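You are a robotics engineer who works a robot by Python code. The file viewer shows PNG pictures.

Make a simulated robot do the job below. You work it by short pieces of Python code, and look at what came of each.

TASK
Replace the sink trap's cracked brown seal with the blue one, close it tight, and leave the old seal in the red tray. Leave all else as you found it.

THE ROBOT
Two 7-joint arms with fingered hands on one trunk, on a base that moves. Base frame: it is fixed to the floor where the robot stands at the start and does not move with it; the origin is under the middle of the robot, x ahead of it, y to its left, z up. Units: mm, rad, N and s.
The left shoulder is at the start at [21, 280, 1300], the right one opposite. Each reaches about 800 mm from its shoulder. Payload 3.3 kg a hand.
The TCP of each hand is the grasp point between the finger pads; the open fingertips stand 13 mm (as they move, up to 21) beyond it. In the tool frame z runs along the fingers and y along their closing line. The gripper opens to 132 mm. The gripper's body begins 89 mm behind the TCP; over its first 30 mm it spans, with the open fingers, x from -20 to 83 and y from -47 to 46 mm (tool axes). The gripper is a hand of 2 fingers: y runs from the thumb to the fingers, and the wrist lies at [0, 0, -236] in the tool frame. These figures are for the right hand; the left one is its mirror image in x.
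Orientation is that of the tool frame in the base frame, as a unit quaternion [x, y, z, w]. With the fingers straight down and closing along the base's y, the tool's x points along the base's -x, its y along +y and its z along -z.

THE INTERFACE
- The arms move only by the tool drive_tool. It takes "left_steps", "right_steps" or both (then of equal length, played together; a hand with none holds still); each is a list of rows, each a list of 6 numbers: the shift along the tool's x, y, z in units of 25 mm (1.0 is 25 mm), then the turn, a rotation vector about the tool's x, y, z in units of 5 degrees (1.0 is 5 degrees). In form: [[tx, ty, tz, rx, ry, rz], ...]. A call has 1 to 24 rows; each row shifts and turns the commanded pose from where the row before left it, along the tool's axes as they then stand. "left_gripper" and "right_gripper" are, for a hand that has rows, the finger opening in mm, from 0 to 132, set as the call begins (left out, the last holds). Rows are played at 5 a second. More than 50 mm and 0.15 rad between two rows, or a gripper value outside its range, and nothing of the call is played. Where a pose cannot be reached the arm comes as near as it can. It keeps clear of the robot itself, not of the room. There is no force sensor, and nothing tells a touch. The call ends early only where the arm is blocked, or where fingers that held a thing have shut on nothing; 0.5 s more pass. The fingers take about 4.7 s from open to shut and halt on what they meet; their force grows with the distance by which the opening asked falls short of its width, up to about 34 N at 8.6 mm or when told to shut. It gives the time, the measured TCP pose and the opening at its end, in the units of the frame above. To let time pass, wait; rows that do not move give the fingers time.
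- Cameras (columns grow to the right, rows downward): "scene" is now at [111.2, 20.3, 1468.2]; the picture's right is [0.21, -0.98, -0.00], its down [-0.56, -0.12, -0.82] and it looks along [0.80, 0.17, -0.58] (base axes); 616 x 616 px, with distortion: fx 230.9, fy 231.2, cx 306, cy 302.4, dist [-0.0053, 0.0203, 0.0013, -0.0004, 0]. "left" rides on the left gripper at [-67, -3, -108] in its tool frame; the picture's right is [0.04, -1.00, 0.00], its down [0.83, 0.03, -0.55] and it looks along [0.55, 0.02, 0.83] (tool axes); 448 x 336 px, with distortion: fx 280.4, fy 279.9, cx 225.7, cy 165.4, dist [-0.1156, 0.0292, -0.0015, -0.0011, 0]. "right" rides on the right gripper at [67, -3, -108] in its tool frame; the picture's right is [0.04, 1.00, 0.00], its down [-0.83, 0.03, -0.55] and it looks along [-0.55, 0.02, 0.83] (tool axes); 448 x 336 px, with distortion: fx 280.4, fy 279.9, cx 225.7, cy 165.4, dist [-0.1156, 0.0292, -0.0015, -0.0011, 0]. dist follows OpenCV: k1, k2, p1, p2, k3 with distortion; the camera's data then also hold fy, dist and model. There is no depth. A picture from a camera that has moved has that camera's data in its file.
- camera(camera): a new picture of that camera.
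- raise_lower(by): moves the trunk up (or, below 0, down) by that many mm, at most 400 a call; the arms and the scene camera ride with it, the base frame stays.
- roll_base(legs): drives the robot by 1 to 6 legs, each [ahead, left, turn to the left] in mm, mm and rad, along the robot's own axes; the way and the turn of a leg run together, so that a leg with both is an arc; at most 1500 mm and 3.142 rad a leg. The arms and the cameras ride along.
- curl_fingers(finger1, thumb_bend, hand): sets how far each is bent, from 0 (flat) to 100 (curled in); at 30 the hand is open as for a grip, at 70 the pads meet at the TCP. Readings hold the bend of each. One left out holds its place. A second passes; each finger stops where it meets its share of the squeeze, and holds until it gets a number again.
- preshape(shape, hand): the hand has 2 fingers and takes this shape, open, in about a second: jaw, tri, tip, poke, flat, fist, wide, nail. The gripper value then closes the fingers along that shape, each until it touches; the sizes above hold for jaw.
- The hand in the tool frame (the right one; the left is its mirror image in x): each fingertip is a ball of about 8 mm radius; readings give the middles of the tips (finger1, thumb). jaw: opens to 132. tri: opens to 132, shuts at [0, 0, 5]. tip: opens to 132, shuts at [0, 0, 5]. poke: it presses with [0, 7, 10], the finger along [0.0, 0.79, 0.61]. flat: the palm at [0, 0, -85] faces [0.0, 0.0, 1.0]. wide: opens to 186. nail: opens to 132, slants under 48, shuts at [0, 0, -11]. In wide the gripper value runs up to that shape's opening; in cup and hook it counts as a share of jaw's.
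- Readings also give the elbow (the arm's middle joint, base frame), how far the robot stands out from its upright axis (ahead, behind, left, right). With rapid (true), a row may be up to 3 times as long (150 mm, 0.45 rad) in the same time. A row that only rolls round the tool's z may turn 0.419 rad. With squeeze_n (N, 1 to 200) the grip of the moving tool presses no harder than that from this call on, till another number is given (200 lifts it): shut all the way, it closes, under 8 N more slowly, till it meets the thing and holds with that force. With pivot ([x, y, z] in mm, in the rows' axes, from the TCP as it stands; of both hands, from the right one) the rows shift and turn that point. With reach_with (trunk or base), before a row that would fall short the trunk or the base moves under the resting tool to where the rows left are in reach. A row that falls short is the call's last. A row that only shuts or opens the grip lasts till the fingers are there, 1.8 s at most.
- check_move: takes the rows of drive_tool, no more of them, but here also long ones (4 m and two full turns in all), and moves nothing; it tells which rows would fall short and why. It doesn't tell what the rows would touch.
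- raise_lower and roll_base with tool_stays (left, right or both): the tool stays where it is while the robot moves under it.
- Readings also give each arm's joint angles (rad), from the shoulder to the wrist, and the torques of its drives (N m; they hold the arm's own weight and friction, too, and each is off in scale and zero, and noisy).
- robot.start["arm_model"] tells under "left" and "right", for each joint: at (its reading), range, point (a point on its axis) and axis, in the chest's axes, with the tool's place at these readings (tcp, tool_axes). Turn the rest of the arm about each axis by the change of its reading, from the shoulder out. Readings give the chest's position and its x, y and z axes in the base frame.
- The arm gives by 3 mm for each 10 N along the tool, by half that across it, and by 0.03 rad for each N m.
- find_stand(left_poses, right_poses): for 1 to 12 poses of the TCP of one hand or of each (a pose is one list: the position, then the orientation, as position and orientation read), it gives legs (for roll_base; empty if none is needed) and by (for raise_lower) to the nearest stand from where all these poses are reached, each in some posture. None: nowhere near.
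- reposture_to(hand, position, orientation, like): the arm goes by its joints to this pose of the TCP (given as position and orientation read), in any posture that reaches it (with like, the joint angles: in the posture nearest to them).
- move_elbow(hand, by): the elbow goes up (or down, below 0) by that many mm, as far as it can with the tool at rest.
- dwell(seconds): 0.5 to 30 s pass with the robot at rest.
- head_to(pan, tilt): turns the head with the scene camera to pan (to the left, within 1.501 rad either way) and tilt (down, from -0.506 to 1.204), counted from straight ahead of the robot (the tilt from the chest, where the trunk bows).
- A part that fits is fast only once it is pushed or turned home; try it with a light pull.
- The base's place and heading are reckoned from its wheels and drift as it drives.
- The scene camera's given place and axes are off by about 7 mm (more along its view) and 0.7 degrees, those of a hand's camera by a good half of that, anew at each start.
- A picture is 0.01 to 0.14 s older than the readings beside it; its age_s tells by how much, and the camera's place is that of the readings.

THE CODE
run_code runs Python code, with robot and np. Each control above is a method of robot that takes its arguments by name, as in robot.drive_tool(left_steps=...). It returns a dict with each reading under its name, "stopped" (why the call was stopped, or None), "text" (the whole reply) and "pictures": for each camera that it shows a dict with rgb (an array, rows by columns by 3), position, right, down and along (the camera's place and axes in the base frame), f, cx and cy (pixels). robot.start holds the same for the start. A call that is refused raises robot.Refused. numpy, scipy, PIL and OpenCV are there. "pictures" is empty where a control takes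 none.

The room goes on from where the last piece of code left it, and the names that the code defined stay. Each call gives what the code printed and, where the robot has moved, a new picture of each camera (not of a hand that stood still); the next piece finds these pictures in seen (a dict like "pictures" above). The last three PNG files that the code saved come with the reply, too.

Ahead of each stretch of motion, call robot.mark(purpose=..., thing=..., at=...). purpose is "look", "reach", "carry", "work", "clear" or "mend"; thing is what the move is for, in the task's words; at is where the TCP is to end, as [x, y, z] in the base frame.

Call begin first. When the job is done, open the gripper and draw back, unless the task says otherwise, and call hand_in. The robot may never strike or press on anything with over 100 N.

Request:
begin()

```text
The code runs in /workdir/runs/start0.
clock: 0.0
left_position: [498.3, 271.5, 1178.8]
left_orientation: [0.001, 1.0, 0.0, 0.0]
left_grip_width: 131.8
left_shape: jaw
left_bend: [30.0, 30.0]
left_fingertips: [[-0.1, 73.6, 4.8], [0.5, -74.7, 4.6]]
left_joint angles: [2.234, 0.094, -2.538, 0.948, -1.276, 1.021, -2.466]
left_joint torques: [22.16, -0.95, 1.31, -4.76, -0.02, -0.16, 0.05]
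left_elbow: [268.3, 292.0, 1456.8]
right_position: [393.8, -111.2, 1110.3]
right_orientation: [0.0, 1.0, -0.001, -0.001]
right_grip_width: 132.2
right_shape: jaw
right_bend: [30.0, 30.0]
right_fingertips: [[-0.4, 74.4, 5.1], [0.3, -74.6, 5.1]]
right_joint angles: [2.168, 0.106, -1.99, 1.599, -1.206, 0.572, 1.475]
right_joint torques: [12.96, 0.71, 3.17, -3.4, -0.03, 0.17, -0.25]
right_elbow: [272.5, -286.5, 1451.0]
trunk travel left (down, up): [-581.0, 180.0]
robot x, y, heading: [1.5, -1.1, 0.001]
stands out: [590.0, 280.0, 364.0, 347.0]
chest position: [6.7, 1.3, 1298.9]
chest axes: [[0.9999, 0.0, -0.011], [0.0, 1.0, -0.0004], [0.011, 0.0004, 0.9999]]
head pan, tilt: [0.209, 0.611]
at 0 s; pictures: scene, right, left
```

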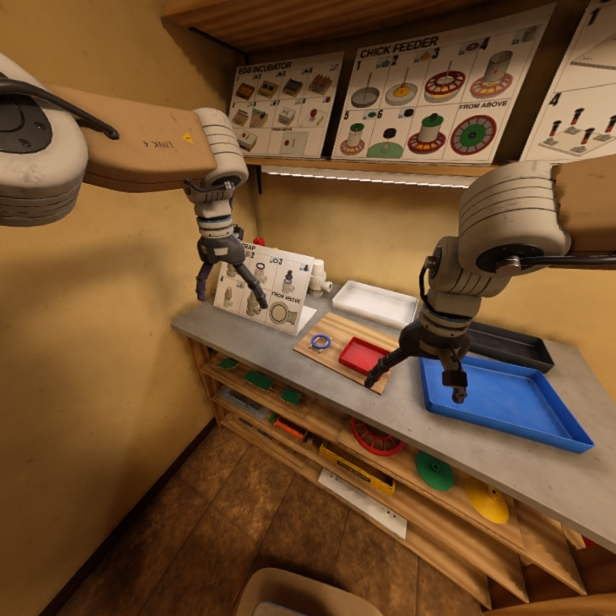

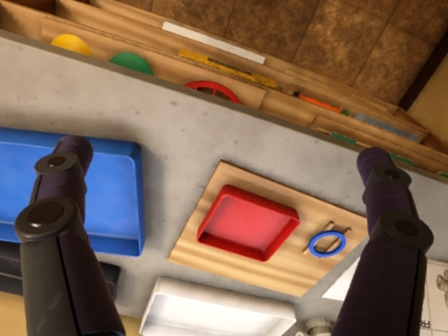

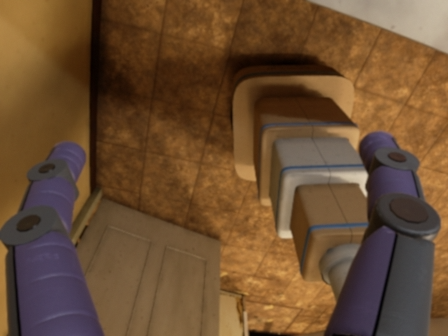

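```python
from PIL import Image
import cv2, json
print(robot.start.keys())
print(json.dumps(robot.start['arm_model'], default=str))
P=robot.start['pictures']
for k,p in P.items():
    print(k,{a:(b if a!='rgb' else b.shape) for a,b in p.items()})
def crop(p,box,s,name):
    im=Image.fromarray(p['rgb'] if isinstance(p,dict) else p).crop(box)
    im=im.resize((int(im.width*s),int(im.height*s)),Image.BICUBIC); im.save(name)
crop(P['scene'],(190,210,410,400),5,'a.png')
crop(P['right'],(224,140,448,336),4,'b.png')
```

```text
dict_keys(['stopped', 'text', 'clock', 'left_position', 'left_orientation', 'left_grip_width', 'left_shape', 'left_bend', 'left_fingertips', 'left_joint angles', 'left_joint torques', 'left_elbow', 'right_position', 'right_orientation', 'right_grip_width', 'right_shape', 'right_bend', 'right_fingertips', 'right_joint angles', 'right_joint torques', 'right_elbow', 'trunk travel left (down, up)', 'robot x, y, heading', 'stands out', 'chest position', 'chest axes', 'head pan, tilt', 'pictures', 'arm_model'])
{"left": {"at": [2.23385, 0.09425, -2.53788, 0.94806, -1.27514, 1.02119, -2.46685], "range": [[-1.15192, 2.96706], [-0.40143, 2.56563], [-2.56563, 2.56563], [0.03491, 2.51327], [-1.46608, 1.46608], [-2.00713, 2.00713], [-3.00197, 3.00197]], "point": [[14.4, 213.6, 1.0], [14.4, 279.7, 1.1], [82.7, 287.9, 54.9], [257.7, 291.0, 163.1], [445.6, 222.4, 159.9], [483.9, 269.6, 123.6], [484.8, 269.7, 68.6]], "axis": [[0.0, -1.0, -0.0004], [-0.619, -0.0003, 0.7854], [-0.7819, -0.0938, -0.6162], [0.2905, 0.8198, -0.4934], [-0.3135, -0.4057, -0.8586], [-0.7802, 0.6255, -0.0106], [-0.0154, -0.0022, 0.9999]], "slides": [false, false, false, false, false, false, false], "tcp": [487.5, 270.1, -112.7], "tool_axes": [[-0.9999, 0.001, -0.0154], [0.0009, 1.0, 0.0022], [0.0154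, 0.0022, -0.9999]]}, "right": {"at": [2.16752, 0.10577, -1.98968, 1.59925, -1.20567, 0.57317, 1.4755], "range": [[-1.15192, 2.96706], [-0.40143, 2.56563], [-2.56563, 2.56563], [0.03491, 2.51327], [-1.46608, 1.46608], [-2.00713, 2.00713], [-3.00197, 3.00197]], "point": [[14.4, -214.7, 0.9], [14.4, -280.8, 0.8], [86.0, -290.0, 50.0], [262.0, -285.9, 156.6], [342.0, -107.7, 113.6], [381.1, -111.3, 54.7], [381.9, -111.4, -0.3]], "axis": [[0.0, -1.0, -0.0004], [0.5656, 0.0004, -0.8247], [0.8201, -0.1058, 0.5624], [-0.4813, 0.4041, 0.7779], [0.8286, -0.0798, 0.5541], [0.0953, 0.9955, 0.001], [0.0142, -0.0004, -0.9999]], "slides": [false, false, false, false, false, false, false], "tcp": [384.4, -111.4, -181.6], "tool_axes": [[-0.9999, 0.0001, -0.0142], [0.0001, 1.0, -0.0004], [0.0142, -0.0004, -0.9999]]}}
scene {'position': array([ 111.2,   20.3, 1468.2]), 'right': array([ 2.077e-01, -9.782e-01, -5.000e-04]), 'down': array([-0.5646, -0.1195, -0.8166]), 'along': array([ 0.7988,  0.1698, -0.5771]), 'f': 230.9, 'cx': 306.0, 'cy': 302.4, 'fy': 231.2, 'dist': array([-0.0053,  0.0203,  0.0013, -0.0004,  0.    ]), 'model': 'radial', 'age_s': 0.116, 'rgb': (616, 616, 3)}
right {'position': array([ 327.5, -112.9, 1218.9]), 'right': array([-3.890e-02,  9.993e-01, -5.000e-04]), 'down': array([0.8338, 0.0327, 0.5512]), 'along': array([ 0.5508,  0.0209, -0.8344]), 'f': 280.4, 'cx': 225.7, 'cy': 165.4, 'fy': 279.9, 'dist': array([-0.1156,  0.0292, -0.0015, -0.0011,  0.    ]), 'model': 'radial', 'age_s': 0.122, 'rgb': (336, 448, 3)}
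left {'position': array([ 565.8,  269.5, 1286.7]), 'right': array([-0.0424, -0.9991, -0.0017]), 'down': array([-0.8332,  0.0344,  0.552 ]), 'along': array([-0.5514,  0.0248, -0.8339]), 'f': 280.4, 'cx': 225.7, 'cy': 165.4, 'fy': 279.9, 'dist': array([-0.1156,  0.0292, -0.0015, -0.0011,  0.    ]), 'model': 'radial', 'age_s': 0.127, 'rgb': (336, 448, 3)}
at 0 s; pictures: a.png, b.png
```

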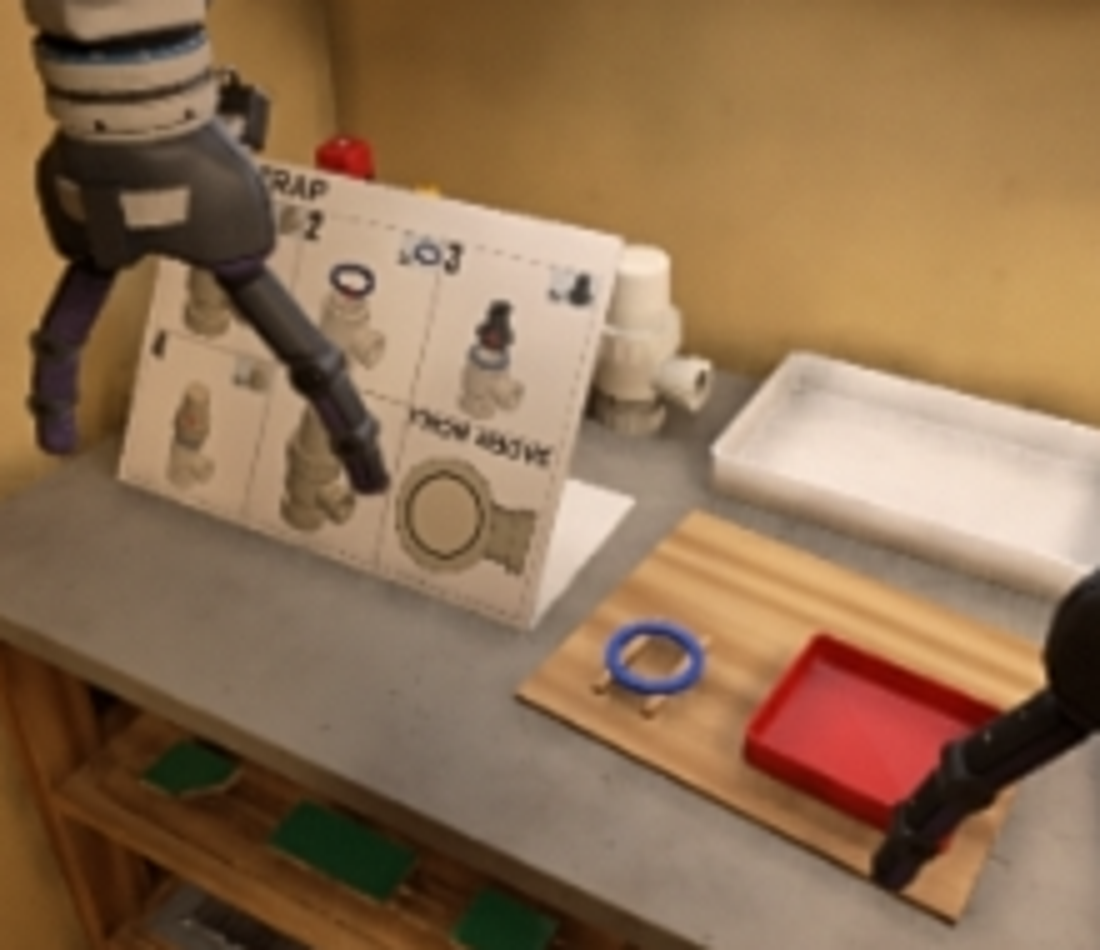

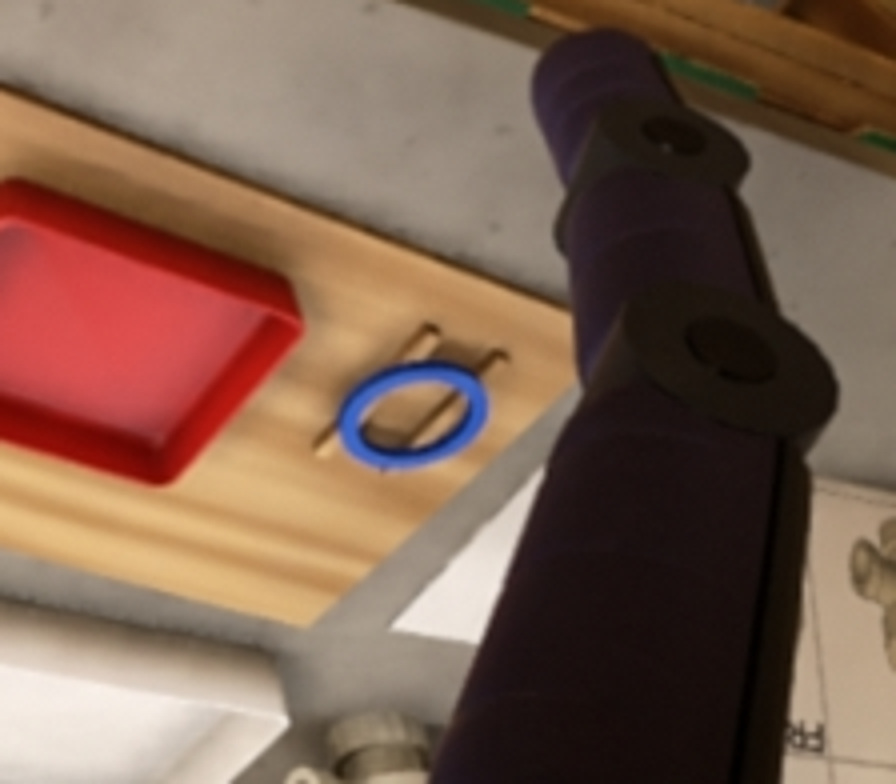

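```python
from scipy.spatial.transform import Rotation as Rot
np.set_printoptions(precision=2,suppress=True,linewidth=160)
def Kof(p): return np.array([[p['f'],0,p['cx']],[0,p.get('fy',p['f']),p['cy']],[0,0,1.]])
def Rof(p): return np.array([p['right'],p['down'],p['along']]).T
def ray(p,uv):
    n=cv2.undistortPointsIter(np.array([[uv]],float),Kof(p),np.array(p['dist'],float),None,None,(3,100,1e-9))[0,0]
    d=Rof(p)@np.array([n[0],n[1],1]); return np.array(p['position'],float),d/np.linalg.norm(d)
def onz(p,uv,z):
    o,d=ray(p,uv); return o+d*(z-o[2])/d[2]
def tri(*obs):
    A=np.zeros((3,3));b=np.zeros(3);rs=[]
    for p,uv in obs:
        o,d=ray(p,uv);M=np.eye(3)-np.outer(d,d);A+=M;b+=M@o;rs.append((o,M))
    x=np.linalg.solve(A,b); return x,[round(float(np.linalg.norm(M@(x-o))),1) for o,M in rs]
def proj(p,X):
    X=np.atleast_2d(np.array(X,float)); c=(X-p['position'])@Rof(p)
    return cv2.projectPoints(c,np.zeros(3),np.zeros(3),Kof(p),np.array(p['dist'],float))[0][:,0]
S0,R0,L0=P['scene'],P['right'],P['left']
s=lambda x,y:(190+x/5-.5,210+y/5-.5); r=lambda x,y:(224+x/4-.5,140+y/4-.5)
for n,a,b in [('ring',s(655,656),r(413,413)),('board fl',s(517,694),r(610,333)),('board bl',s(696,511),r(310,628)),('sign foot back',s(634,498),r(392,627)),('tray bl',s(820,635),r(165,485)),('tray fl',s(747,733),r(302,324)),('dowel',s(648,712),r(432,331))]:
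    print(n,tri((S0,a),(R0,b)))
print('board fr',tri((S0,s(958,922)),(R0,(221,160.5))))
```

```text
ring (array([724.7 ,  94.82, 865.34]), [4.0, 4.0])
board fl (array([689.21, 190.97, 844.04]), [5.9, 5.9])
board bl (array([912.  ,  86.25, 862.04]), [6.4, 6.4])
sign foot back (array([939.31, 145.74, 846.23]), [5.7, 5.7])
tray bl (array([748.09, -22.64, 888.7 ]), [5.1, 5.1])
tray fl (array([648.82,  21.83, 883.49]), [4.3, 4.3])
dowel (array([674.56,  91.88, 860.52]), [4.3, 4.3])
board fr (array([ 555.43, -112.52,  853.35]), [4.0, 4.0])
at 0 s; pictures: none, as the robot has not moved
```

```python
for n,uv in [('trap base',s(627,420)),('sign fr',s(528,630)),('sign fl',s(118,480)),('sign foot back',s(634,498)),('bench fl',(171,324)),('bench front',(400,432)),('bench front2',(615,543)),('bench br',(576,346)),('bench back',(335,284)),('white tray fl',s(714,485)),('board fl',s(517,696)),('board fr',s(958,924)),('board bl',s(696,513))]:
    print(n,onz(S0,uv,850))
for n,uv in [('floor wall',(70,615)),('floor wall2',(218,424)),('bench foot',(222,426)),('bench foot 2',(490,608))]:
    print(n,onz(S0,uv,0))
crop(S0,(200,225,345,345),8,'a.png')
crop(S0,(150,0,616,300),2.5,'b.png')
```

```text
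trap base [1049.86  175.16  850.  ]
sign fr [742.12 197.45 850.  ]
sign fl [855.76 611.19 850.  ]
sign foot back [925.86 146.56 850.  ]
bench fl [703.36 711.53 850.  ]
bench front [ 451.09 -155.65  850.  ]
bench front2 [ 349.8  -499.08  850.  ]
bench br [ 905.18 -801.17  850.  ]
bench back [1161.24   88.38  850.  ]
white tray fl [960.15  79.07 850.  ]
board fl [673.91 188.39 850.  ]
board fr [ 551.72 -113.88  850.  ]
board bl [915.59  89.68 850.  ]
floor wall [ 33.32 886.25   0.  ]
floor wall2 [731.05 719.9    0.  ]
bench foot [724.84 689.02   0.  ]
bench foot 2 [ 354.16 -632.16    0.  ]
at 0 s; pictures: a.png, b.png
```

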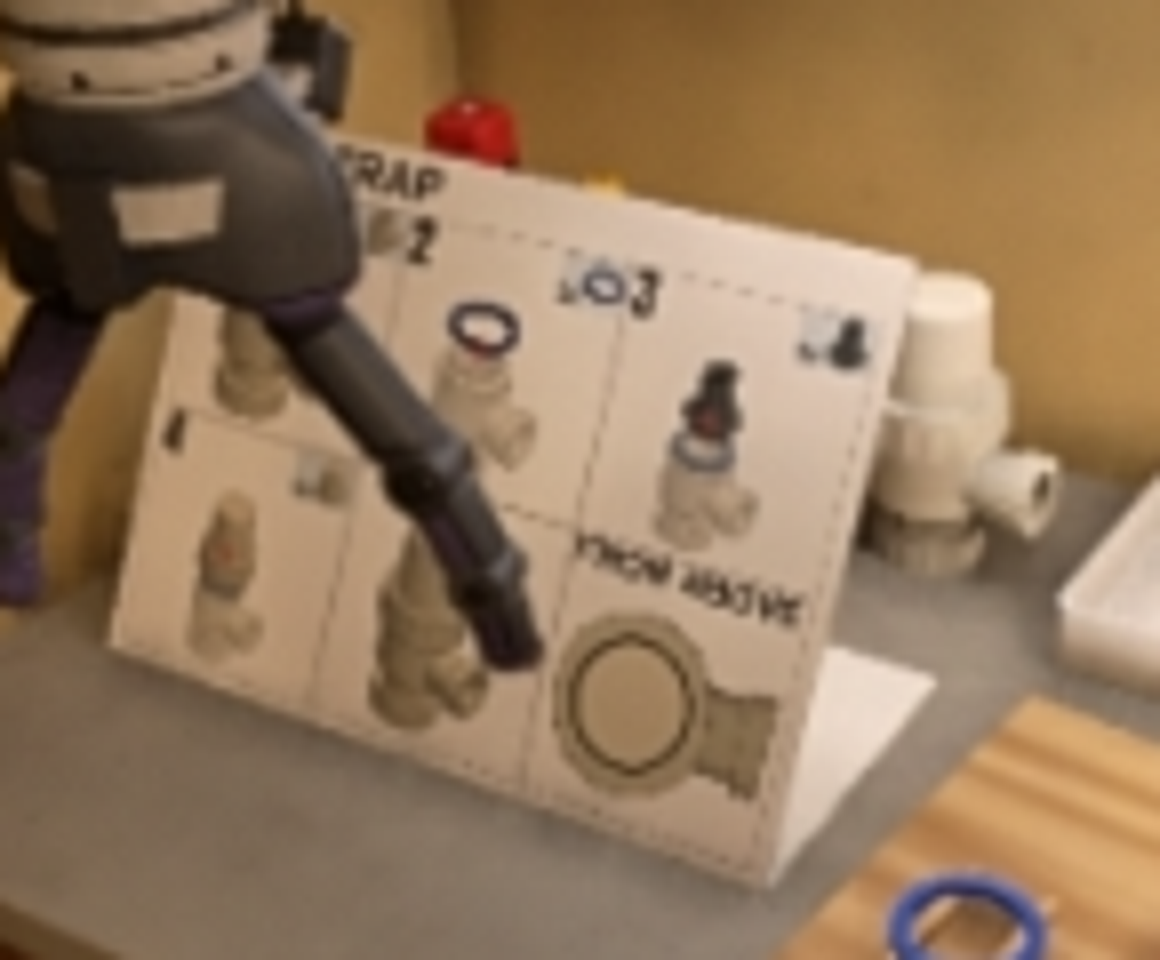

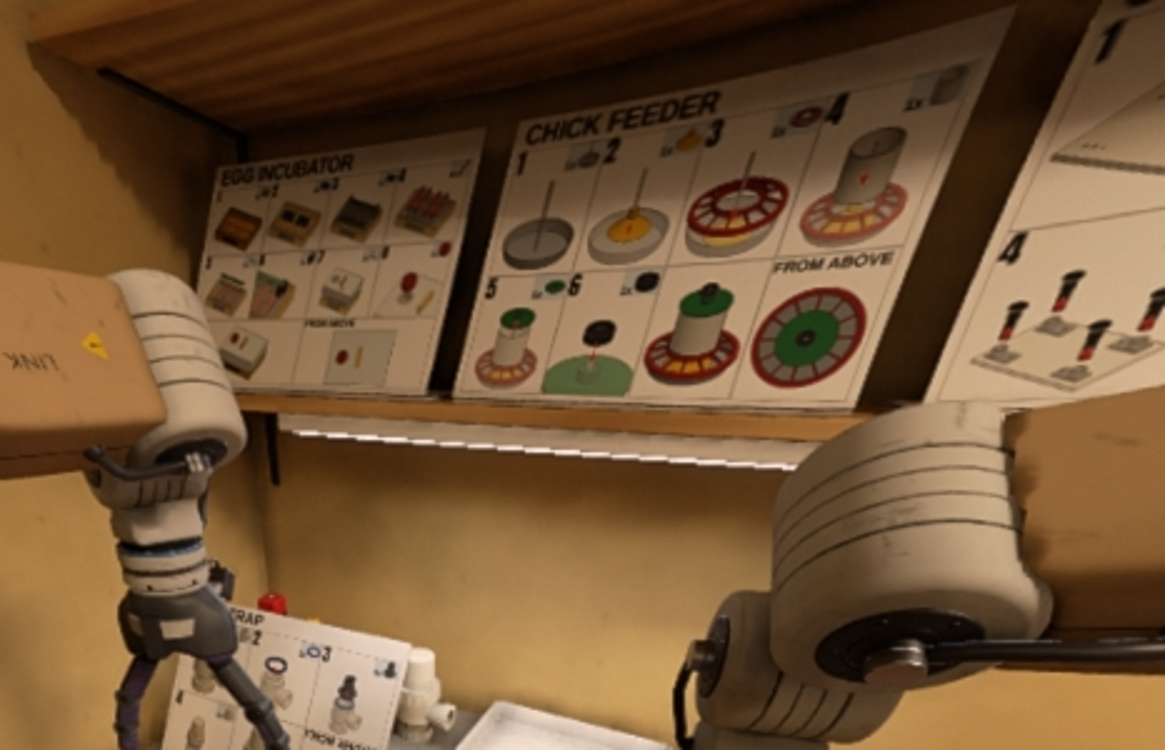

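```python
th=-0.284
U=np.array([np.cos(th),np.sin(th),0]);V=np.array([-np.sin(th),np.cos(th),0]);Z=np.array([0,0,1.])
B=np.array([U,V,Z]).T
tob=lambda x:np.array(x)@B
frb=lambda x:B@np.array(x,float)
def onplane(p,uv,n,c):
    o,d=ray(p,uv); return o+d*(c-o@n)/(d@n)
print('sign top r',tob(onplane(S0,s(624,236),V,398)))
print('trap top',tob(onplane(S0,s(643,260),U,959)), tob(onplane(S0,s(643,260),V,462)))
print('outlet',tob(onplane(S0,s(698,378),U,950)))
for u in (800,850,900,950):
  print('shelf',u,tob(onplane(S0,(250,165),U,u)),tob(onplane(S0,(480,176),U,u)), tob(onplane(S0,(165,17),U,u)))
print('bracket',tob(onplane(S0,(260,193),U,1090)),tob(onplane(S0,(258,165),U,1090)))
print('upper bracket',tob(onplane(S0,(248,54),U,1090)))
for z in (150,200,250,300):
  print('base',z,onz(S0,(262,569),z),onz(S0,(370,600),z),onz(L0,(245,78),z),onz(L0,(345,78),z),onz(L0,(233,130),z))
for n,uv in [('white fl',(333,307)),('white bl',(349,281)),('white br',(418,299)),('blue fl',(428,412)),('blue fr',(590,453)),('black br',(543,340))]:
    print(n,tob(onz(S0,uv,850)))
print(tob(robot.start['left_position']),tob(robot.start['right_position']))
crop(L0,(200,30,448,336),3,'a.png')
crop(R0,(120,236,400,336),5,'b.png')
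```

```text
sign top r [ 811.59  398.   1115.39]
trap top [ 959.    450.71 1023.3 ] [ 983.22  462.   1010.74]
outlet [950.   387.29 923.81]
shelf 800 [ 800.    638.39 1397.92] [ 800.    -13.32 1398.91] [ 800.    868.42 1726.76]
shelf 850 [ 850.    680.44 1392.89] [ 850.    -17.9  1393.95] [ 850.    926.92 1745.26]
shelf 900 [ 900.    722.48 1387.86] [ 900.    -22.47 1388.99] [ 900.    985.42 1763.76]
shelf 950 [ 950.    764.53 1382.83] [ 950.    -27.05 1384.04] [ 950.   1043.92 1782.25]
bracket [1090.    840.71 1251.3 ] [1090.    834.84 1370.59]
upper bracket [1090.    824.4  1715.57]
base 150 [225.44 212.01 150.  ] [ 244.52 -177.34  150.  ] [237.22 206.7  150.  ] [ 227.04 -208.4   150.  ] [  3.67 262.42 150.  ]
base 200 [221.1  204.73 200.  ] [ 239.47 -169.84  200.  ] [251.68 209.46 200.  ] [ 241.94 -187.38  200.  ] [ 28.4  262.73 200.  ]
base 250 [216.77 197.46 250.  ] [ 234.41 -162.35  250.  ] [266.13 212.22 250.  ] [ 256.84 -166.35  250.  ] [ 53.12 263.05 250.  ]
base 300 [212.44 190.19 300.  ] [ 229.35 -154.85  300.  ] [280.58 214.99 300.  ] [ 271.74 -145.33  300.  ] [ 77.85 263.36 300.  ]
white fl [897.51 340.66 850.  ]
white bl [1154.46  356.3   850.  ]
white br [1147.69   10.55  850.  ]
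blue fl [569.02 -81.66 850.  ]
blue fr [ 649.55 -412.92  850.  ]
black br [1077.43 -427.05  850.  ]
[ 402.27  400.25 1178.8 ] [ 409.18    3.6  1110.3 ]
at 0 s; pictures: a.png, b.png
```

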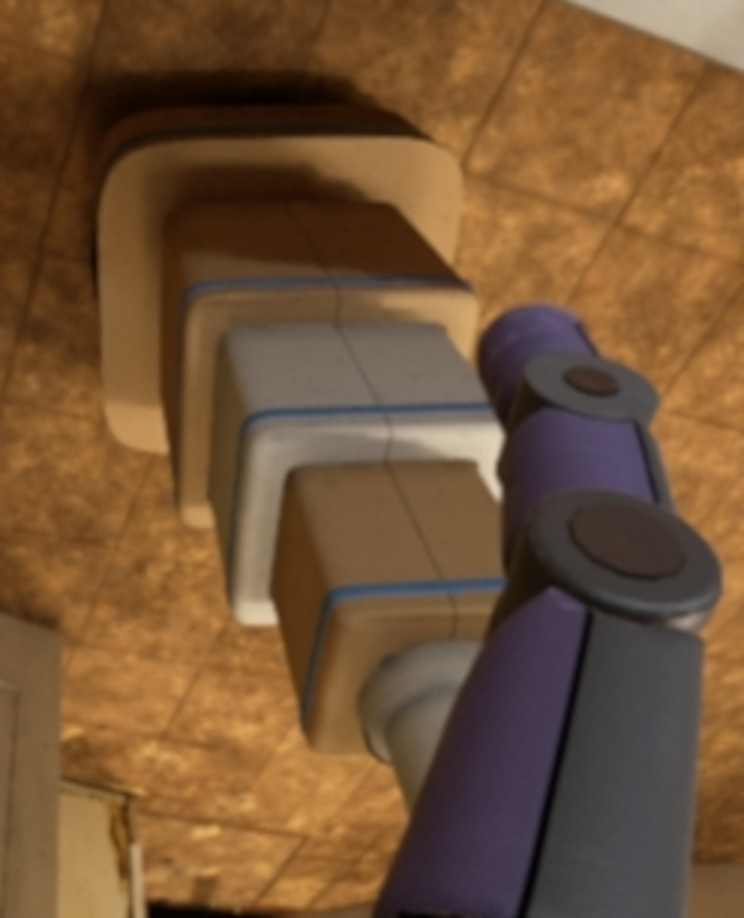

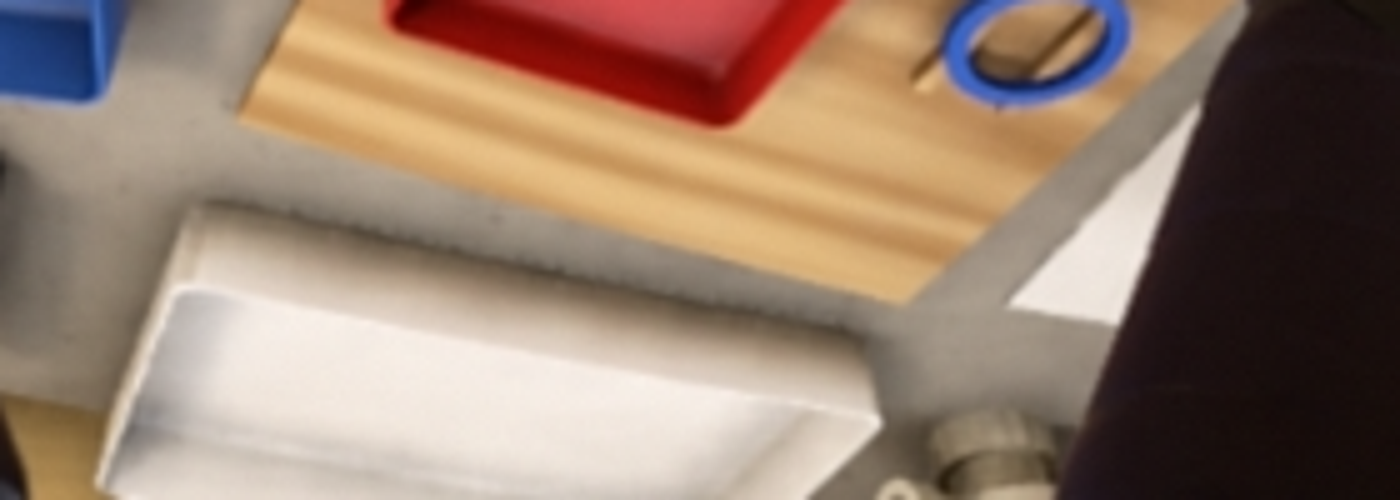

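```python
from scipy.optimize import least_squares
AM=robot.start['arm_model']
def fk(h,q):
    m=AM[h];R=np.eye(3);t=np.zeros(3);pts=[]
    for i in range(7):
        p=np.array(m['point'][i]);a=np.array(m['axis'][i]);a=a/np.linalg.norm(a)
        pts.append(R@p+t)
        Ri=Rot.from_rotvec(a*(q[i]-m['at'][i])).as_matrix()
        t=R@(p-Ri@p)+t;R=R@Ri
    return R@np.array(m['tcp'])+t,R@np.array(m['tool_axes']).T,np.array(pts)
def chest_of(rd): return np.array(rd['chest position']),np.array(rd['chest axes']).T
for h in ('left','right'):
    c,Rc=chest_of(robot.start);p,R,pts=fk(h,robot.start[h+'_joint angles'])
    print(h,c+Rc@p,Rot.from_matrix(Rc@R).as_quat())
    p,R,pts=fk(h,[0,0,0,0,0,0,0]);print(p,R,pts)
def chest_at(u,v,hd,dz=0):
    R=Rot.from_euler('z',th+np.radians(hd)).as_matrix()
    return frb([u,v,0])+R@np.array([5.2,2.4,1298.9+dz]),R@np.array(robot.start['chest axes']).T
def ik(h,pos,Rt,ch,q0,w=0.02):
    c,Rc=ch;lo,hi=np.array(AM[h]['range']).T
    pl=Rc.T@(pos-c);Rl=Rc.T@Rt;q0=np.clip(q0,lo+.02,hi-.02)
    def f(q):
        p,R,_=fk(h,q);return np.r_[(p-pl)/100,3*Rot.from_matrix(R@Rl.T).as_rotvec(),w*(q-q0)]
    r=least_squares(f,q0,bounds=(lo+.01,hi-.01));e=f(r.x)
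    pts=fk(h,r.x)[2]@Rc.T+c
    return r.x,np.linalg.norm(e[:3])*100,np.linalg.norm(e[3:6])/3,pts
def side(yaw,pitch,h='left'):
    a=th+np.radians(yaw);p=np.radians(pitch)
    z=np.array([np.cos(a)*np.cos(p),np.sin(a)*np.cos(p),-np.sin(p)]);y=np.array([-np.sin(a),np.cos(a),0])
    if h=='right':y=-y
    return np.array([np.cross(y,z),y,z]).T
def down(yaw): return side(yaw,90)
rng=np.random.default_rng(0)
def allik(h,pos,Rt,ch,n=12):
    lo,hi=np.array(AM[h]['range']).T;out=[]
    for i in range(n):
        q,e,er,pts=ik(h,pos,Rt,ch,rng.uniform(lo,hi),0.005)
        if e<1 and er<.01: out.append((np.min(np.minimum(q-lo,hi-q)),q,tob(pts[3]),tob(pts[5])))
    out.sort(key=lambda a:a[2][2])
    for o in out:print('%.2f'%o[0],*o[1:])
print('fetch');allik('left',frb([960,455,990]),side(35,10),chest_at(150,60,-35,-150))
print('hold');allik('left',frb([550,430,915]),side(-70,15),chest_at(170,430,0,-100))
```

```text
left [ 492.84  271.47 1180.82] [-0.  1.  0.  0.]
[  17.91  280.2  -795.32] [[ 0.  1.  0.]
 [ 1. -0.  0.]
 [ 0.  0. -1.]] [[  14.4   213.6     1.  ]
 [  14.46  279.7     0.98]
 [  14.82  279.74  -86.35]
 [  44.05  279.81 -290.03]
 [  16.58  279.96 -488.19]
 [  16.9   279.96 -558.99]
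 [  17.12  280.03 -614.  ]]
right [ 389.54 -110.43 1113.31] [ 0.  1. -0.  0.]
[  18.07 -280.3  -795.41] [[ 0.  1.  0.]
 [ 1. -0.  0.]
 [ 0.  0. -1.]] [[  14.4  -214.7     0.9 ]
 [  14.34 -280.8     0.91]
 [  14.81 -280.72  -86.44]
 [  44.02 -280.51 -290.17]
 [  16.68 -280.48 -488.3 ]
 [  16.95 -280.54 -559.09]
 [  17.18 -280.45 -614.09]]
fetch
0.61 [ 0.47  0.6   0.15  1.34  0.86 -0.75  1.6 ] [531.99 341.72 949.43] [ 769.38  321.49 1031.16]
0.01 [ 0.59  1.28 -0.8   1.43  0.31 -1.25  2.99] [ 544.83  461.   1074.28] [ 769.36  321.5  1031.09]
0.01 [ 0.84  1.34 -1.09  1.44  0.06 -1.26 -2.99] [ 549.56  463.65 1098.3 ] [ 769.34  321.53 1031.1 ]
0.42 [ 1.45  0.02  1.87  1.43 -0.15 -0.25  0.04] [ 582.11  142.08 1105.23] [ 769.35  321.55 1031.19]
0.42 [ 1.46  0.02  1.88  1.43 -0.16 -0.25  0.03] [ 582.66  142.46 1107.26] [ 769.35  321.55 1031.2 ]
0.22 [ 1.1   1.36 -1.37  1.44 -0.11 -1.26 -2.79] [ 554.08  461.85 1113.98] [ 769.34  321.53 1031.08]
0.42 [ 1.77  1.28 -2.14  1.4  -0.54 -1.2  -2.23] [ 571.29  441.98 1154.96] [ 769.32  321.55 1031.1 ]
0.01 [ 1.86  0.31  2.56  1.39 -0.61 -0.43 -0.57] [ 607.05  209.78 1201.92] [ 769.33  321.57 1031.18]
0.07 [-1.08  2.14  0.39  1.34 -0.85 -0.99 -1.58] [ 596.01  383.53 1203.52] [ 769.31  321.58 1031.13]
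hold
0.05 [ 0.17 -0.04  0.06  1.81 -1.42 -0.4   1.97] [265.3  700.93 917.28] [471.85 644.47 976.26]
0.55 [ 0.25  0.34 -0.41  1.88 -0.92 -0.2   2.14] [280.64 798.68 935.45] [471.85 644.47 976.26]
0.28 [ 1.35  0.6  -2.26  1.91  0.5  -0.1   2.72] [ 431.08  859.14 1124.47] [471.87 644.48 976.23]
at 0 s; pictures: none, as the robot has not moved
```

```python
def bestik(h,pos,Rt,ch,q0):
    c,Rc=ch;lo,hi=np.array(AM[h]['range']).T;mid=(lo+hi)/2;hw=(hi-lo)/2
    pl=Rc.T@(pos-c);Rl=Rc.T@Rt;q0=np.clip(q0,lo+.02,hi-.02)
    def f(q):
        p,R,_=fk(h,q);return np.r_[(p-pl)/20,15*Rot.from_matrix(R@Rl.T).as_rotvec(),0.05*((q-mid)/hw)**3,0.003*(q-q0)]
    r=least_squares(f,q0,bounds=(lo+.01,hi-.01));e=f(r.x);pts=fk(h,r.x)[2]@Rc.T+c
    return r.x,round(np.linalg.norm(e[:3])*20,1),round(np.linalg.norm(e[3:6])/15,3),tob(pts[3]),tob(pts[5])
qr=np.array(robot.start['right_joint angles']);qld=np.array([.47,.6,.15,1.34,.86,-.75,1.6])
for dz in (0,-100):
    print('dz',dz)
    for st in [(170,90,-15),(160,90,-25)]:
        print(' fetch',st,*bestik('left',frb([960,455,990]),side(35,10),chest_at(*st,dz),qld))
        print(' fetch low',st,*bestik('left',frb([960,455,890]),side(35,15),chest_at(*st,dz),qld))
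    ch=chest_at(180,400,0,dz)
    for a in (-30,-50,-70):print(' hold',a,*bestik('left',frb([550,400,915]),side(a,5),ch,qld))
    for p in ([550,400,960],[550,400,1120],[669,294,868],[670,150,880],[530,270,930],[530,150,1000]):
        print(' R',p,*bestik('right',frb(p),down(0),ch,qr))
print(down(16.3))
```

```text
dz 0
 fetch (170, 90, -15) [ 1.    0.25 -1.25  0.2   0.47 -0.67  2.99] 14.7 0.028 [ 512.86  337.77 1150.5 ] [ 754.55  327.09 1042.94]
 fetch low (170, 90, -15) [ 0.9   0.25 -1.14  0.2   0.43 -0.56  2.99] 50.2 0.087 [ 498.01  343.98 1127.37] [727.91 340.98 994.54]
 fetch (160, 90, -25) [0.83 0.12 0.66 0.6  0.53 0.2  1.33] 0.0 0.0 [ 524.09  290.27 1121.35] [ 769.37  321.5  1031.18]
 fetch low (160, 90, -25) [ 0.81  0.39 -1.01  0.2   0.5  -0.56  2.99] 27.5 0.052 [ 524.92  329.44 1116.43] [749.25 332.82 977.25]
 hold -30 [-0.06  0.21 -1.07  1.6   0.55  0.05  1.7 ] 0.0 0.0 [ 193.08  718.04 1009.39] [346.07 517.66 935.73]
 hold -50 [-0.02  0.33 -0.77  1.62 -0.09  0.13  1.77] 0.0 0.0 [ 211.65  757.42 1017.22] [398.61 580.31 935.72]
 hold -70 [ 0.21  0.36 -0.67  1.4  -0.6   0.33  1.78] 0.0 0.0 [ 276.78  769.5  1031.34] [469.4  621.2  935.72]
 R [550, 400, 960] [ 1.75 -0.26 -2.03  1.26 -1.14  0.31  1.55] 0.0 0.0 [ 472.17  221.97 1334.6 ] [ 550.02  399.99 1196.34]
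 R [550, 400, 1120] [ 2.23 -0.25 -2.05  1.34 -1.07  0.76  1.63] 0.0 0.0 [ 426.23  218.31 1457.42] [ 550.01  399.99 1356.33]
 R [669, 294, 868] [ 1.41 -0.32 -2.56  0.42 -0.9   0.72  1.08] 0.3 0.001 [ 463.76  227.02 1231.26] [ 668.55  293.77 1104.45]
 R [670, 150, 880] [ 1.48  0.19 -2.05  0.79 -1.14  0.27  0.68] 0.0 0.0 [ 487.38   90.36 1257.48] [ 670.07  150.   1116.35]
 R [530, 270, 930] [ 1.72  0.18 -2.06  1.75 -1.09  0.06  1.55] 0.0 0.0 [ 489.66   95.12 1327.03] [ 530.02  270.   1166.34]
 R [530, 150, 1000] [ 1.97  0.57 -2.12  2.   -1.14  0.16  1.38] 0.0 0.0 [ 443.61  -16.14 1383.8 ] [ 530.04  150.01 1236.34]
dz -100
 fetch (170, 90, -15) [ 0.99  0.08  0.05  0.58  0.78 -0.17  1.58] 0.0 0.0 [ 516.37  314.38 1061.79] [ 769.36  321.49 1031.16]
 fetch low (170, 90, -15) [ 1.04  0.26 -1.21  0.2   0.36 -0.68  2.99] 8.3 0.015 [ 519.06  338.25 1061.39] [764.48 327.26 956.92]
 fetch (160, 90, -25) [ 0.74  0.23  0.15  1.01  0.81 -0.36  1.48] 0.0 0.0 [ 516.84  314.13 1008.04] [ 769.37  321.49 1031.17]
 fetch low (160, 90, -25) [ 0.81  0.16  0.47  0.65  0.64 -0.03  1.46] 0.0 0.0 [ 523.86  295.99 1019.64] [773.03 324.06 951.3 ]
 hold -30 [-0.02  0.27 -1.13  2.01  0.64 -0.29  1.53] 0.0 0.0 [204.28 734.13 911.81] [346.07 517.66 935.73]
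 hold -50 [-0.01  0.41 -0.74  2.02 -0.11 -0.22  1.87] 0.0 0.0 [216.57 779.41 924.28] [398.61 580.31 935.71]
 hold -70 [ 0.19  0.43 -0.55  1.82 -0.66  0.06  2.04] 0.0 0.0 [272.31 789.32 937.35] [469.4  621.21 935.7 ]
 R [550, 400, 960] [ 2.06 -0.25 -2.03  1.36 -1.09  0.58  1.64] 0.0 0.0 [ 449.91  217.21 1317.14] [ 550.01  399.99 1196.33]
 R [550, 400, 1120] [ 2.51 -0.32 -2.2   1.2  -0.96  1.15  1.59] 0.0 0.0 [ 373.95  234.03 1405.98] [ 550.01  399.99 1356.32]
 R [669, 294, 868] [ 1.71 -0.19 -2.29  0.77 -1.1   0.61  1.06] 0.0 0.0 [ 481.57  197.03 1219.38] [ 669.03  294.   1104.34]
 R [670, 150, 880] [ 1.78  0.25 -2.18  1.08 -1.15  0.43  0.86] 0.0 0.0 [ 484.62   70.76 1241.65] [ 670.06  150.   1116.34]
 R [530, 270, 930] [ 2.03  0.19 -2.05  1.87 -1.08  0.31  1.65] 0.0 0.0 [ 466.85   89.96 1314.44] [ 530.01  270.   1166.33]
 R [530, 150, 1000] [ 2.29  0.56 -2.14  2.02 -1.17  0.46  1.39] 0.0 0.0 [ 406.91  -12.34 1356.78] [ 530.04  150.01 1236.33]
[[-1. -0.  0.]
 [-0.  1.  0.]
 [-0.  0. -1.]]
at 0 s; pictures: none, as the robot has not moved
```

```python
stand=(160,90,-22)
ch1=chest_at(*stand,-100)
pre=frb([700,255,1030]);Rpre=side(28,8)
out=bestik('left',pre,Rpre,ch1,qld);print(*out)
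print(*bestik('left',frb([960,455,990]),side(35,8),ch1,qld))
print(*bestik('left',frb([980,462,900]),side(35,15),ch1,qld))
c0,Rc0=chest_of(robot.start)
pl=ch1[1].T@(pre-ch1[0]);Rl=ch1[1].T@Rpre
p_now=c0+Rc0@pl;R_now=Rc0@Rl
print(p_now,Rot.from_matrix(R_now).as_quat())
q0=np.array(robot.start['left_joint angles'])
for t in np.linspace(0,1,9):
    p,R,pts=fk('left',q0+(out[0]-q0)*t);print(c0+Rc0@p,c0+Rc0@pts[3],(Rc0@R)[:,2])
```

```text
[ 0.2  -0.39 -0.41  2.08  1.34 -0.07  0.69] 0.0 0.0 [309.45 203.73 944.32] [ 493.37  145.14 1063.04]
[ 0.81  0.2   0.09  0.86  0.8  -0.26  1.54] 0.0 0.0 [ 514.21  315.2  1021.66] [ 768.3   320.75 1023.02]
[ 1.03  0.4  -1.13  0.2   0.34 -0.66  2.99] 2.5 0.004 [ 543.37  334.79 1064.94] [790.38 331.94 962.91]
[ 440.34  354.17 1130.01] [-0.32  0.68  0.28  0.59]
[ 492.84  271.47 1180.82] [ 266.15  292.3  1459.07] [ 0.  0. -1.]
[ 459.49  109.45 1064.54] [ 296.71  269.16 1397.07] [-0.14 -0.21 -0.97]
[ 353.87  -71.7  1029.01] [ 310.08  247.56 1330.67] [-0.35 -0.52 -0.78]
[ 235.94 -212.86 1117.86] [ 306.63  227.9  1264.4 ] [-0.52 -0.79 -0.33]
[ 193.49 -256.11 1297.8 ] [ 287.71  210.41 1202.05] [-0.46 -0.84  0.3 ]
[ 268.08 -177.33 1459.51] [ 255.2   195.11 1146.64] [-0.08 -0.58  0.81]
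[ 407.31   -3.07 1488.72] [ 211.16  181.89 1100.55] [ 0.44 -0.09  0.9 ]
[ 495.    199.38 1353.43] [ 157.79  170.43 1065.82] [0.76 0.43 0.49]
[ 440.34  354.18 1130.01] [  97.47  160.33 1044.32] [ 0.64  0.76 -0.14]
at 0 s; pictures: none, as the robot has not moved
```

```python
pre=frb([700,290,1040]);Rpre=side(5,8)
out=bestik('left',pre,Rpre,ch1,qld);print(*out)
pl=ch1[1].T@(pre-ch1[0]);Rl=ch1[1].T@Rpre
p_now=c0+Rc0@pl;R_now=Rc0@Rl
print(p_now)
LAST=dict(robot.start)
def upd(r,show=True):
    global LAST
    LAST={**LAST,**r}
    if show:
        print('t',r.get('clock'),'stopped:',r.get('stopped'))
        for h in ('left','right'):
            R=Rot.from_quat(LAST[h+'_orientation']).as_matrix()
            print(h,'bench',tob(LAST[h+'_position']),'z',tob(R[:,2]),'y',tob(R[:,1]),'w',LAST[h+'_grip_width'],'q',np.array(LAST[h+'_joint angles']),'tau',LAST[h+'_joint torques'],'elb',tob(LAST[h+'_elbow']))
    return r
robot.mark(purpose='reach',thing='sink trap',at=p_now.tolist())
try:
    r=upd(robot.reposture_to(hand='left',position=p_now.tolist(),orientation=Rot.from_matrix(R_now).as_quat().tolist(),like=out[0].tolist()))
    print(r['text'][:600])
except robot.Refused as e: print('refused',e)
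```

```text
[-0.02 -0.09 -0.26  2.5   1.05 -0.69  0.73] 0.0 0.0 [290.32 304.27 909.91] [ 466.87  269.59 1073.03]
[ 427.23  386.63 1140.01]
t 4.1 stopped: None
left bench [ 302.42  491.42 1139.1 ] z [ 0.72  0.68 -0.14] y [-0.68  0.73  0.  ] w 131.8 q [ 1.4   1.08 -1.85  2.5  -0.5  -1.96 -2.37] tau [12.12, -0.7, 3.06, 1.34, 0.33, -0.9, -0.01] elb [  25.29  549.71 1266.  ]
right bench [ 409.27    5.81 1111.1 ] z [-0. -0. -1.] y [-0.28  0.96 -0.  ] w 132.2 q [ 2.16  0.1  -1.99  1.59 -1.2   0.57  1.47] tau [13.55, 0.66, 2.57, -3.07, -0.07, 0.22, -0.21] elb [ 341.86 -198.67 1451.  ]
clock: 4.1
left_position: [428.0, 387.0, 1139.1]
left_orientation: [-0.174, 0.735, 0.153, 0.637]
left_grip_width: 131.8
left_shape: jaw
left_bend: [30.0, 30.0]
left_fingertips: [[-0.1, 73.6, 4.8], [0.5, -74.7, 4.6]]
left_joint angles: [1.4, 1.082, -1.852, 2.503, -0.499, -1.955, -2.365]
left_joint torques: [12.12, -0.7, 3.06, 1.34, 0.33, -0.9, -0.01]
left_elbow: [178.3, 520.6, 1266.0]
right_position: [394.5, -109.1, 1111.1]
right_orientation: [0.0, 1.0, -0.001, -0.001]
right_grip_width: 132.2
right_shape: jaw
right_bend: [30.0, 30.0]
right_fingertips: [[-0.4, 74.4, 5.1], [0.3, -74.6, 5.1]]
righ
at 4 s; pictures: scene, left
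```

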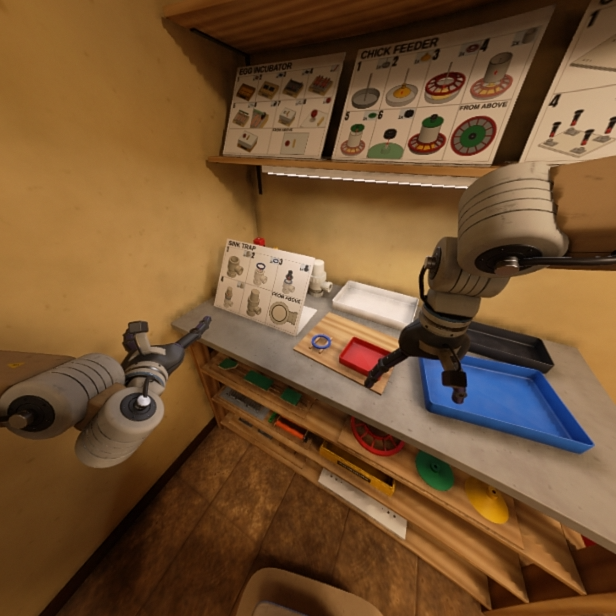

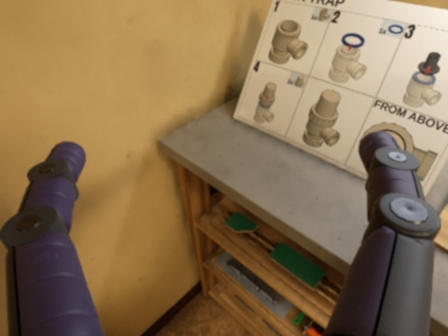

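```python
S1,L1=seen['scene'],seen['left']
crop(L1,(228,0,448,180),5,'a.png')
crop(S1,(205,230,345,345),8,'b.png')
print('sign fl',[tob(x) if i==0 else x for i,x in enumerate(tri((S1,(213,305.5)),(L1,(233.5,117.5))))])
print('bench fl',[tob(x) if i==0 else x for i,x in enumerate(tri((S1,(171,323)),(L1,(158,141))))])
print('shelf corner',tob(onplane(S1,(206,159),V,880)))
```

```text
sign fl [array([601.69, 760.82, 904.75]), [0.7, 0.7]]
bench fl [array([448.3 , 817.78, 903.58]), [2.1, 2.1]]
shelf corner [ 833.54  880.   1406.36]
at 4 s; pictures: a.png, b.png
```

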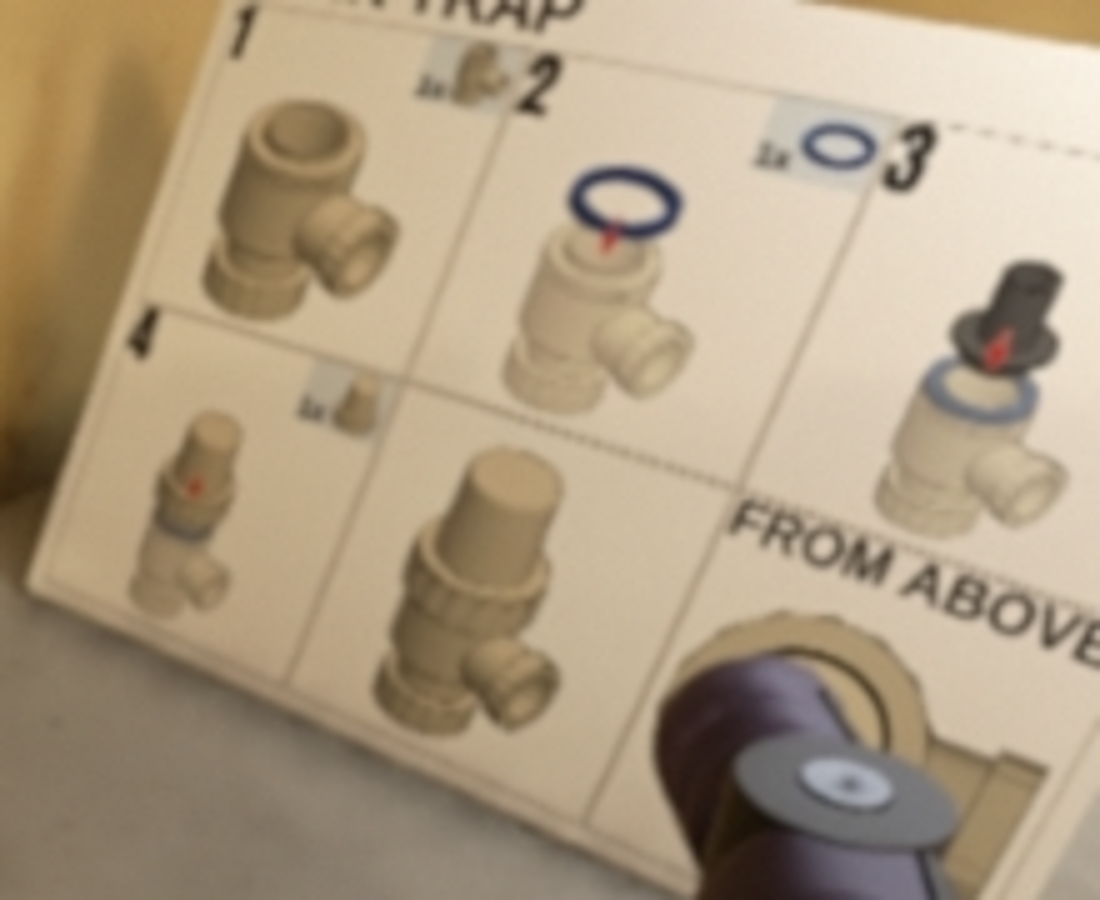

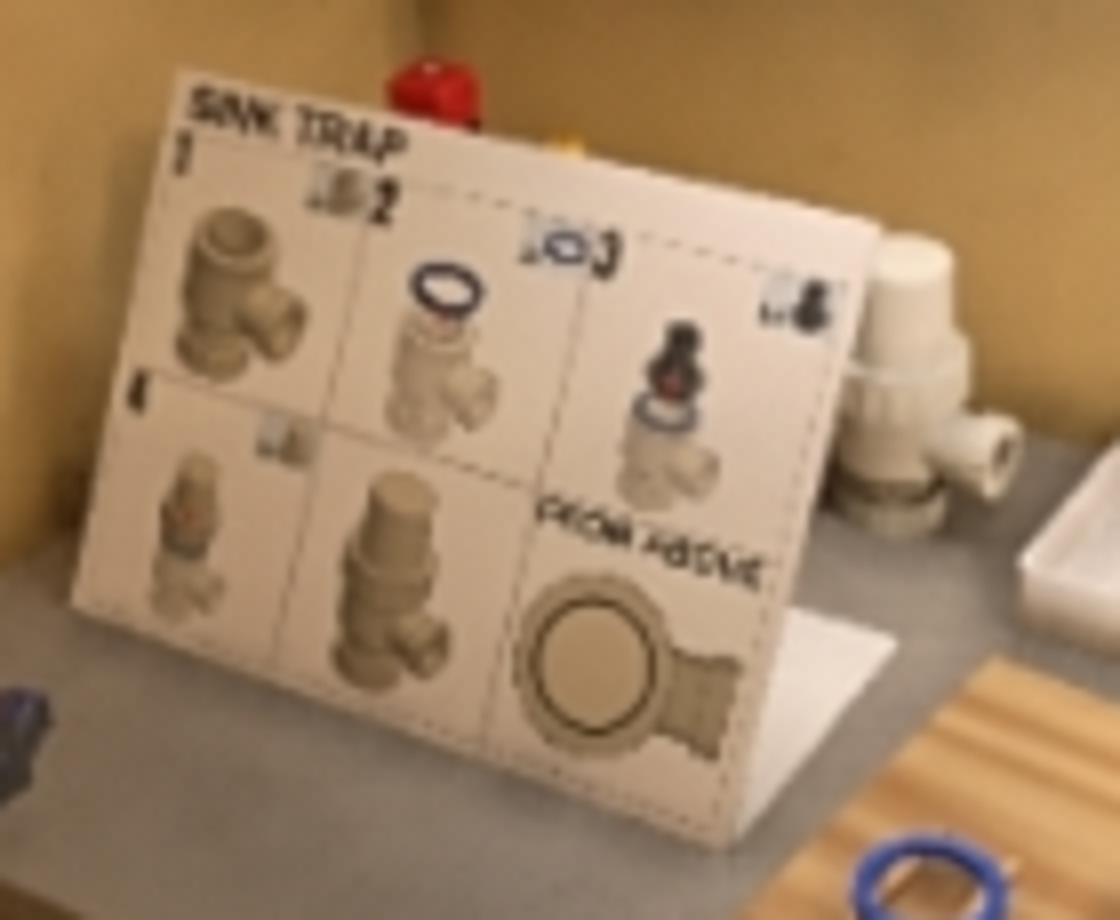

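```python
from PIL import ImageDraw
def pose(h,rd=None):
    rd=rd or LAST
    return np.array(rd[h+'_position'],float),Rot.from_quat(rd[h+'_orientation']).as_matrix()
def tips(h,rd=None):
    rd=rd or LAST;p,R=pose(h,rd);return p+np.array(rd[h+'_fingertips'])@R.T
def view(p,box,sc,curves=(),pts=(),gain=1.0,gam=1.0,grid=0):
    a=p['rgb'].astype(float)/255
    a=(np.clip(a*gain,0,1)**gam*255).astype(np.uint8)
    im=Image.fromarray(a).crop(box);im=im.resize((int(im.width*sc),int(im.height*sc)),Image.BICUBIC)
    d=ImageDraw.Draw(im);T=lambda uv:[((x+.5-box[0])*sc,(y+.5-box[1])*sc) for x,y in uv]
    for c in curves:
        for x,y in T(proj(p,c)): d.ellipse([x-1,y-1,x+1,y+1],fill=(0,255,0))
    if len(pts):
        for x,y in T(proj(p,pts)): d.line([x-6,y,x+6,y],fill=(255,0,255));d.line([x,y-6,x,y+6],fill=(255,0,255))
    return im
def circ(c,r,n=Z,k=48):
    n=np.array(n,float);n=n/np.linalg.norm(n);a=np.cross(n,[1,0,0] if abs(n[0])<.9 else [0,1,0]);a/=np.linalg.norm(a);b=np.cross(n,a)
    t=np.linspace(0,2*np.pi,k,endpoint=False);return np.array(c)+r*(np.outer(np.cos(t),a)+np.outer(np.sin(t),b))
def ball(p,c,r=8): return circ(c,r,c-p['position'],24)
def row(ims,name):
    W=sum(i.width for i in ims);H=max(i.height for i in ims);o=Image.new('RGB',(W,H));x=0
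    for i in ims:o.paste(i,(x,0));x+=i.width
    o.save(name)
def around(p,X,rad,sc,**k):
    u,v=proj(p,X)[0];u=int(round(u));v=int(round(v));box=(u-rad,v-rad,u+rad,v+rad);print('box',box,'scale',sc);return view(p,box,sc,**k)
def snap(c,n=4):
    rs=[robot.camera(camera=c) for i in range(n)];p=dict(rs[-1]['pictures'][c])
    p['rgb']=np.mean([r['pictures'][c]['rgb'] for r in rs],0).round().astype(np.uint8);p['cam']=c
    upd(rs[-1],False);p['rd']={k:v for k,v in LAST.items() if k not in('pictures','text')};return p
S1,L1,R1=snap('scene'),snap('left'),snap('right')
print(S1['position'],S1['along'],S0['along'],LAST['clock'])
tl,tr=tips('left'),tips('right')
row([around(L1,t,25,6,curves=[ball(L1,t)],gam=.7) for t in tl]+[around(R1,t,25,6,curves=[ball(R1,t)],gam=.7) for t in tr],'a.png')
row([around(S1,t,20,10,curves=[ball(S1,t)],gam=.6) for t in [tl[1],tr[0],tr[1]]],'b.png')
```

```text
[ 109.8   21.7 1468.9] [ 0.8   0.17 -0.58] [ 0.8   0.17 -0.58] 4.1
box (51, 129, 101, 179) scale 6
box (357, 120, 407, 170) scale 6
box (352, 134, 402, 184) scale 6
box (47, 121, 97, 171) scale 6
box (189, 297, 229, 337) scale 10
box (348, 360, 388, 400) scale 10
box (436, 375, 476, 415) scale 10
at 4 s; pictures: a.png, b.png
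```

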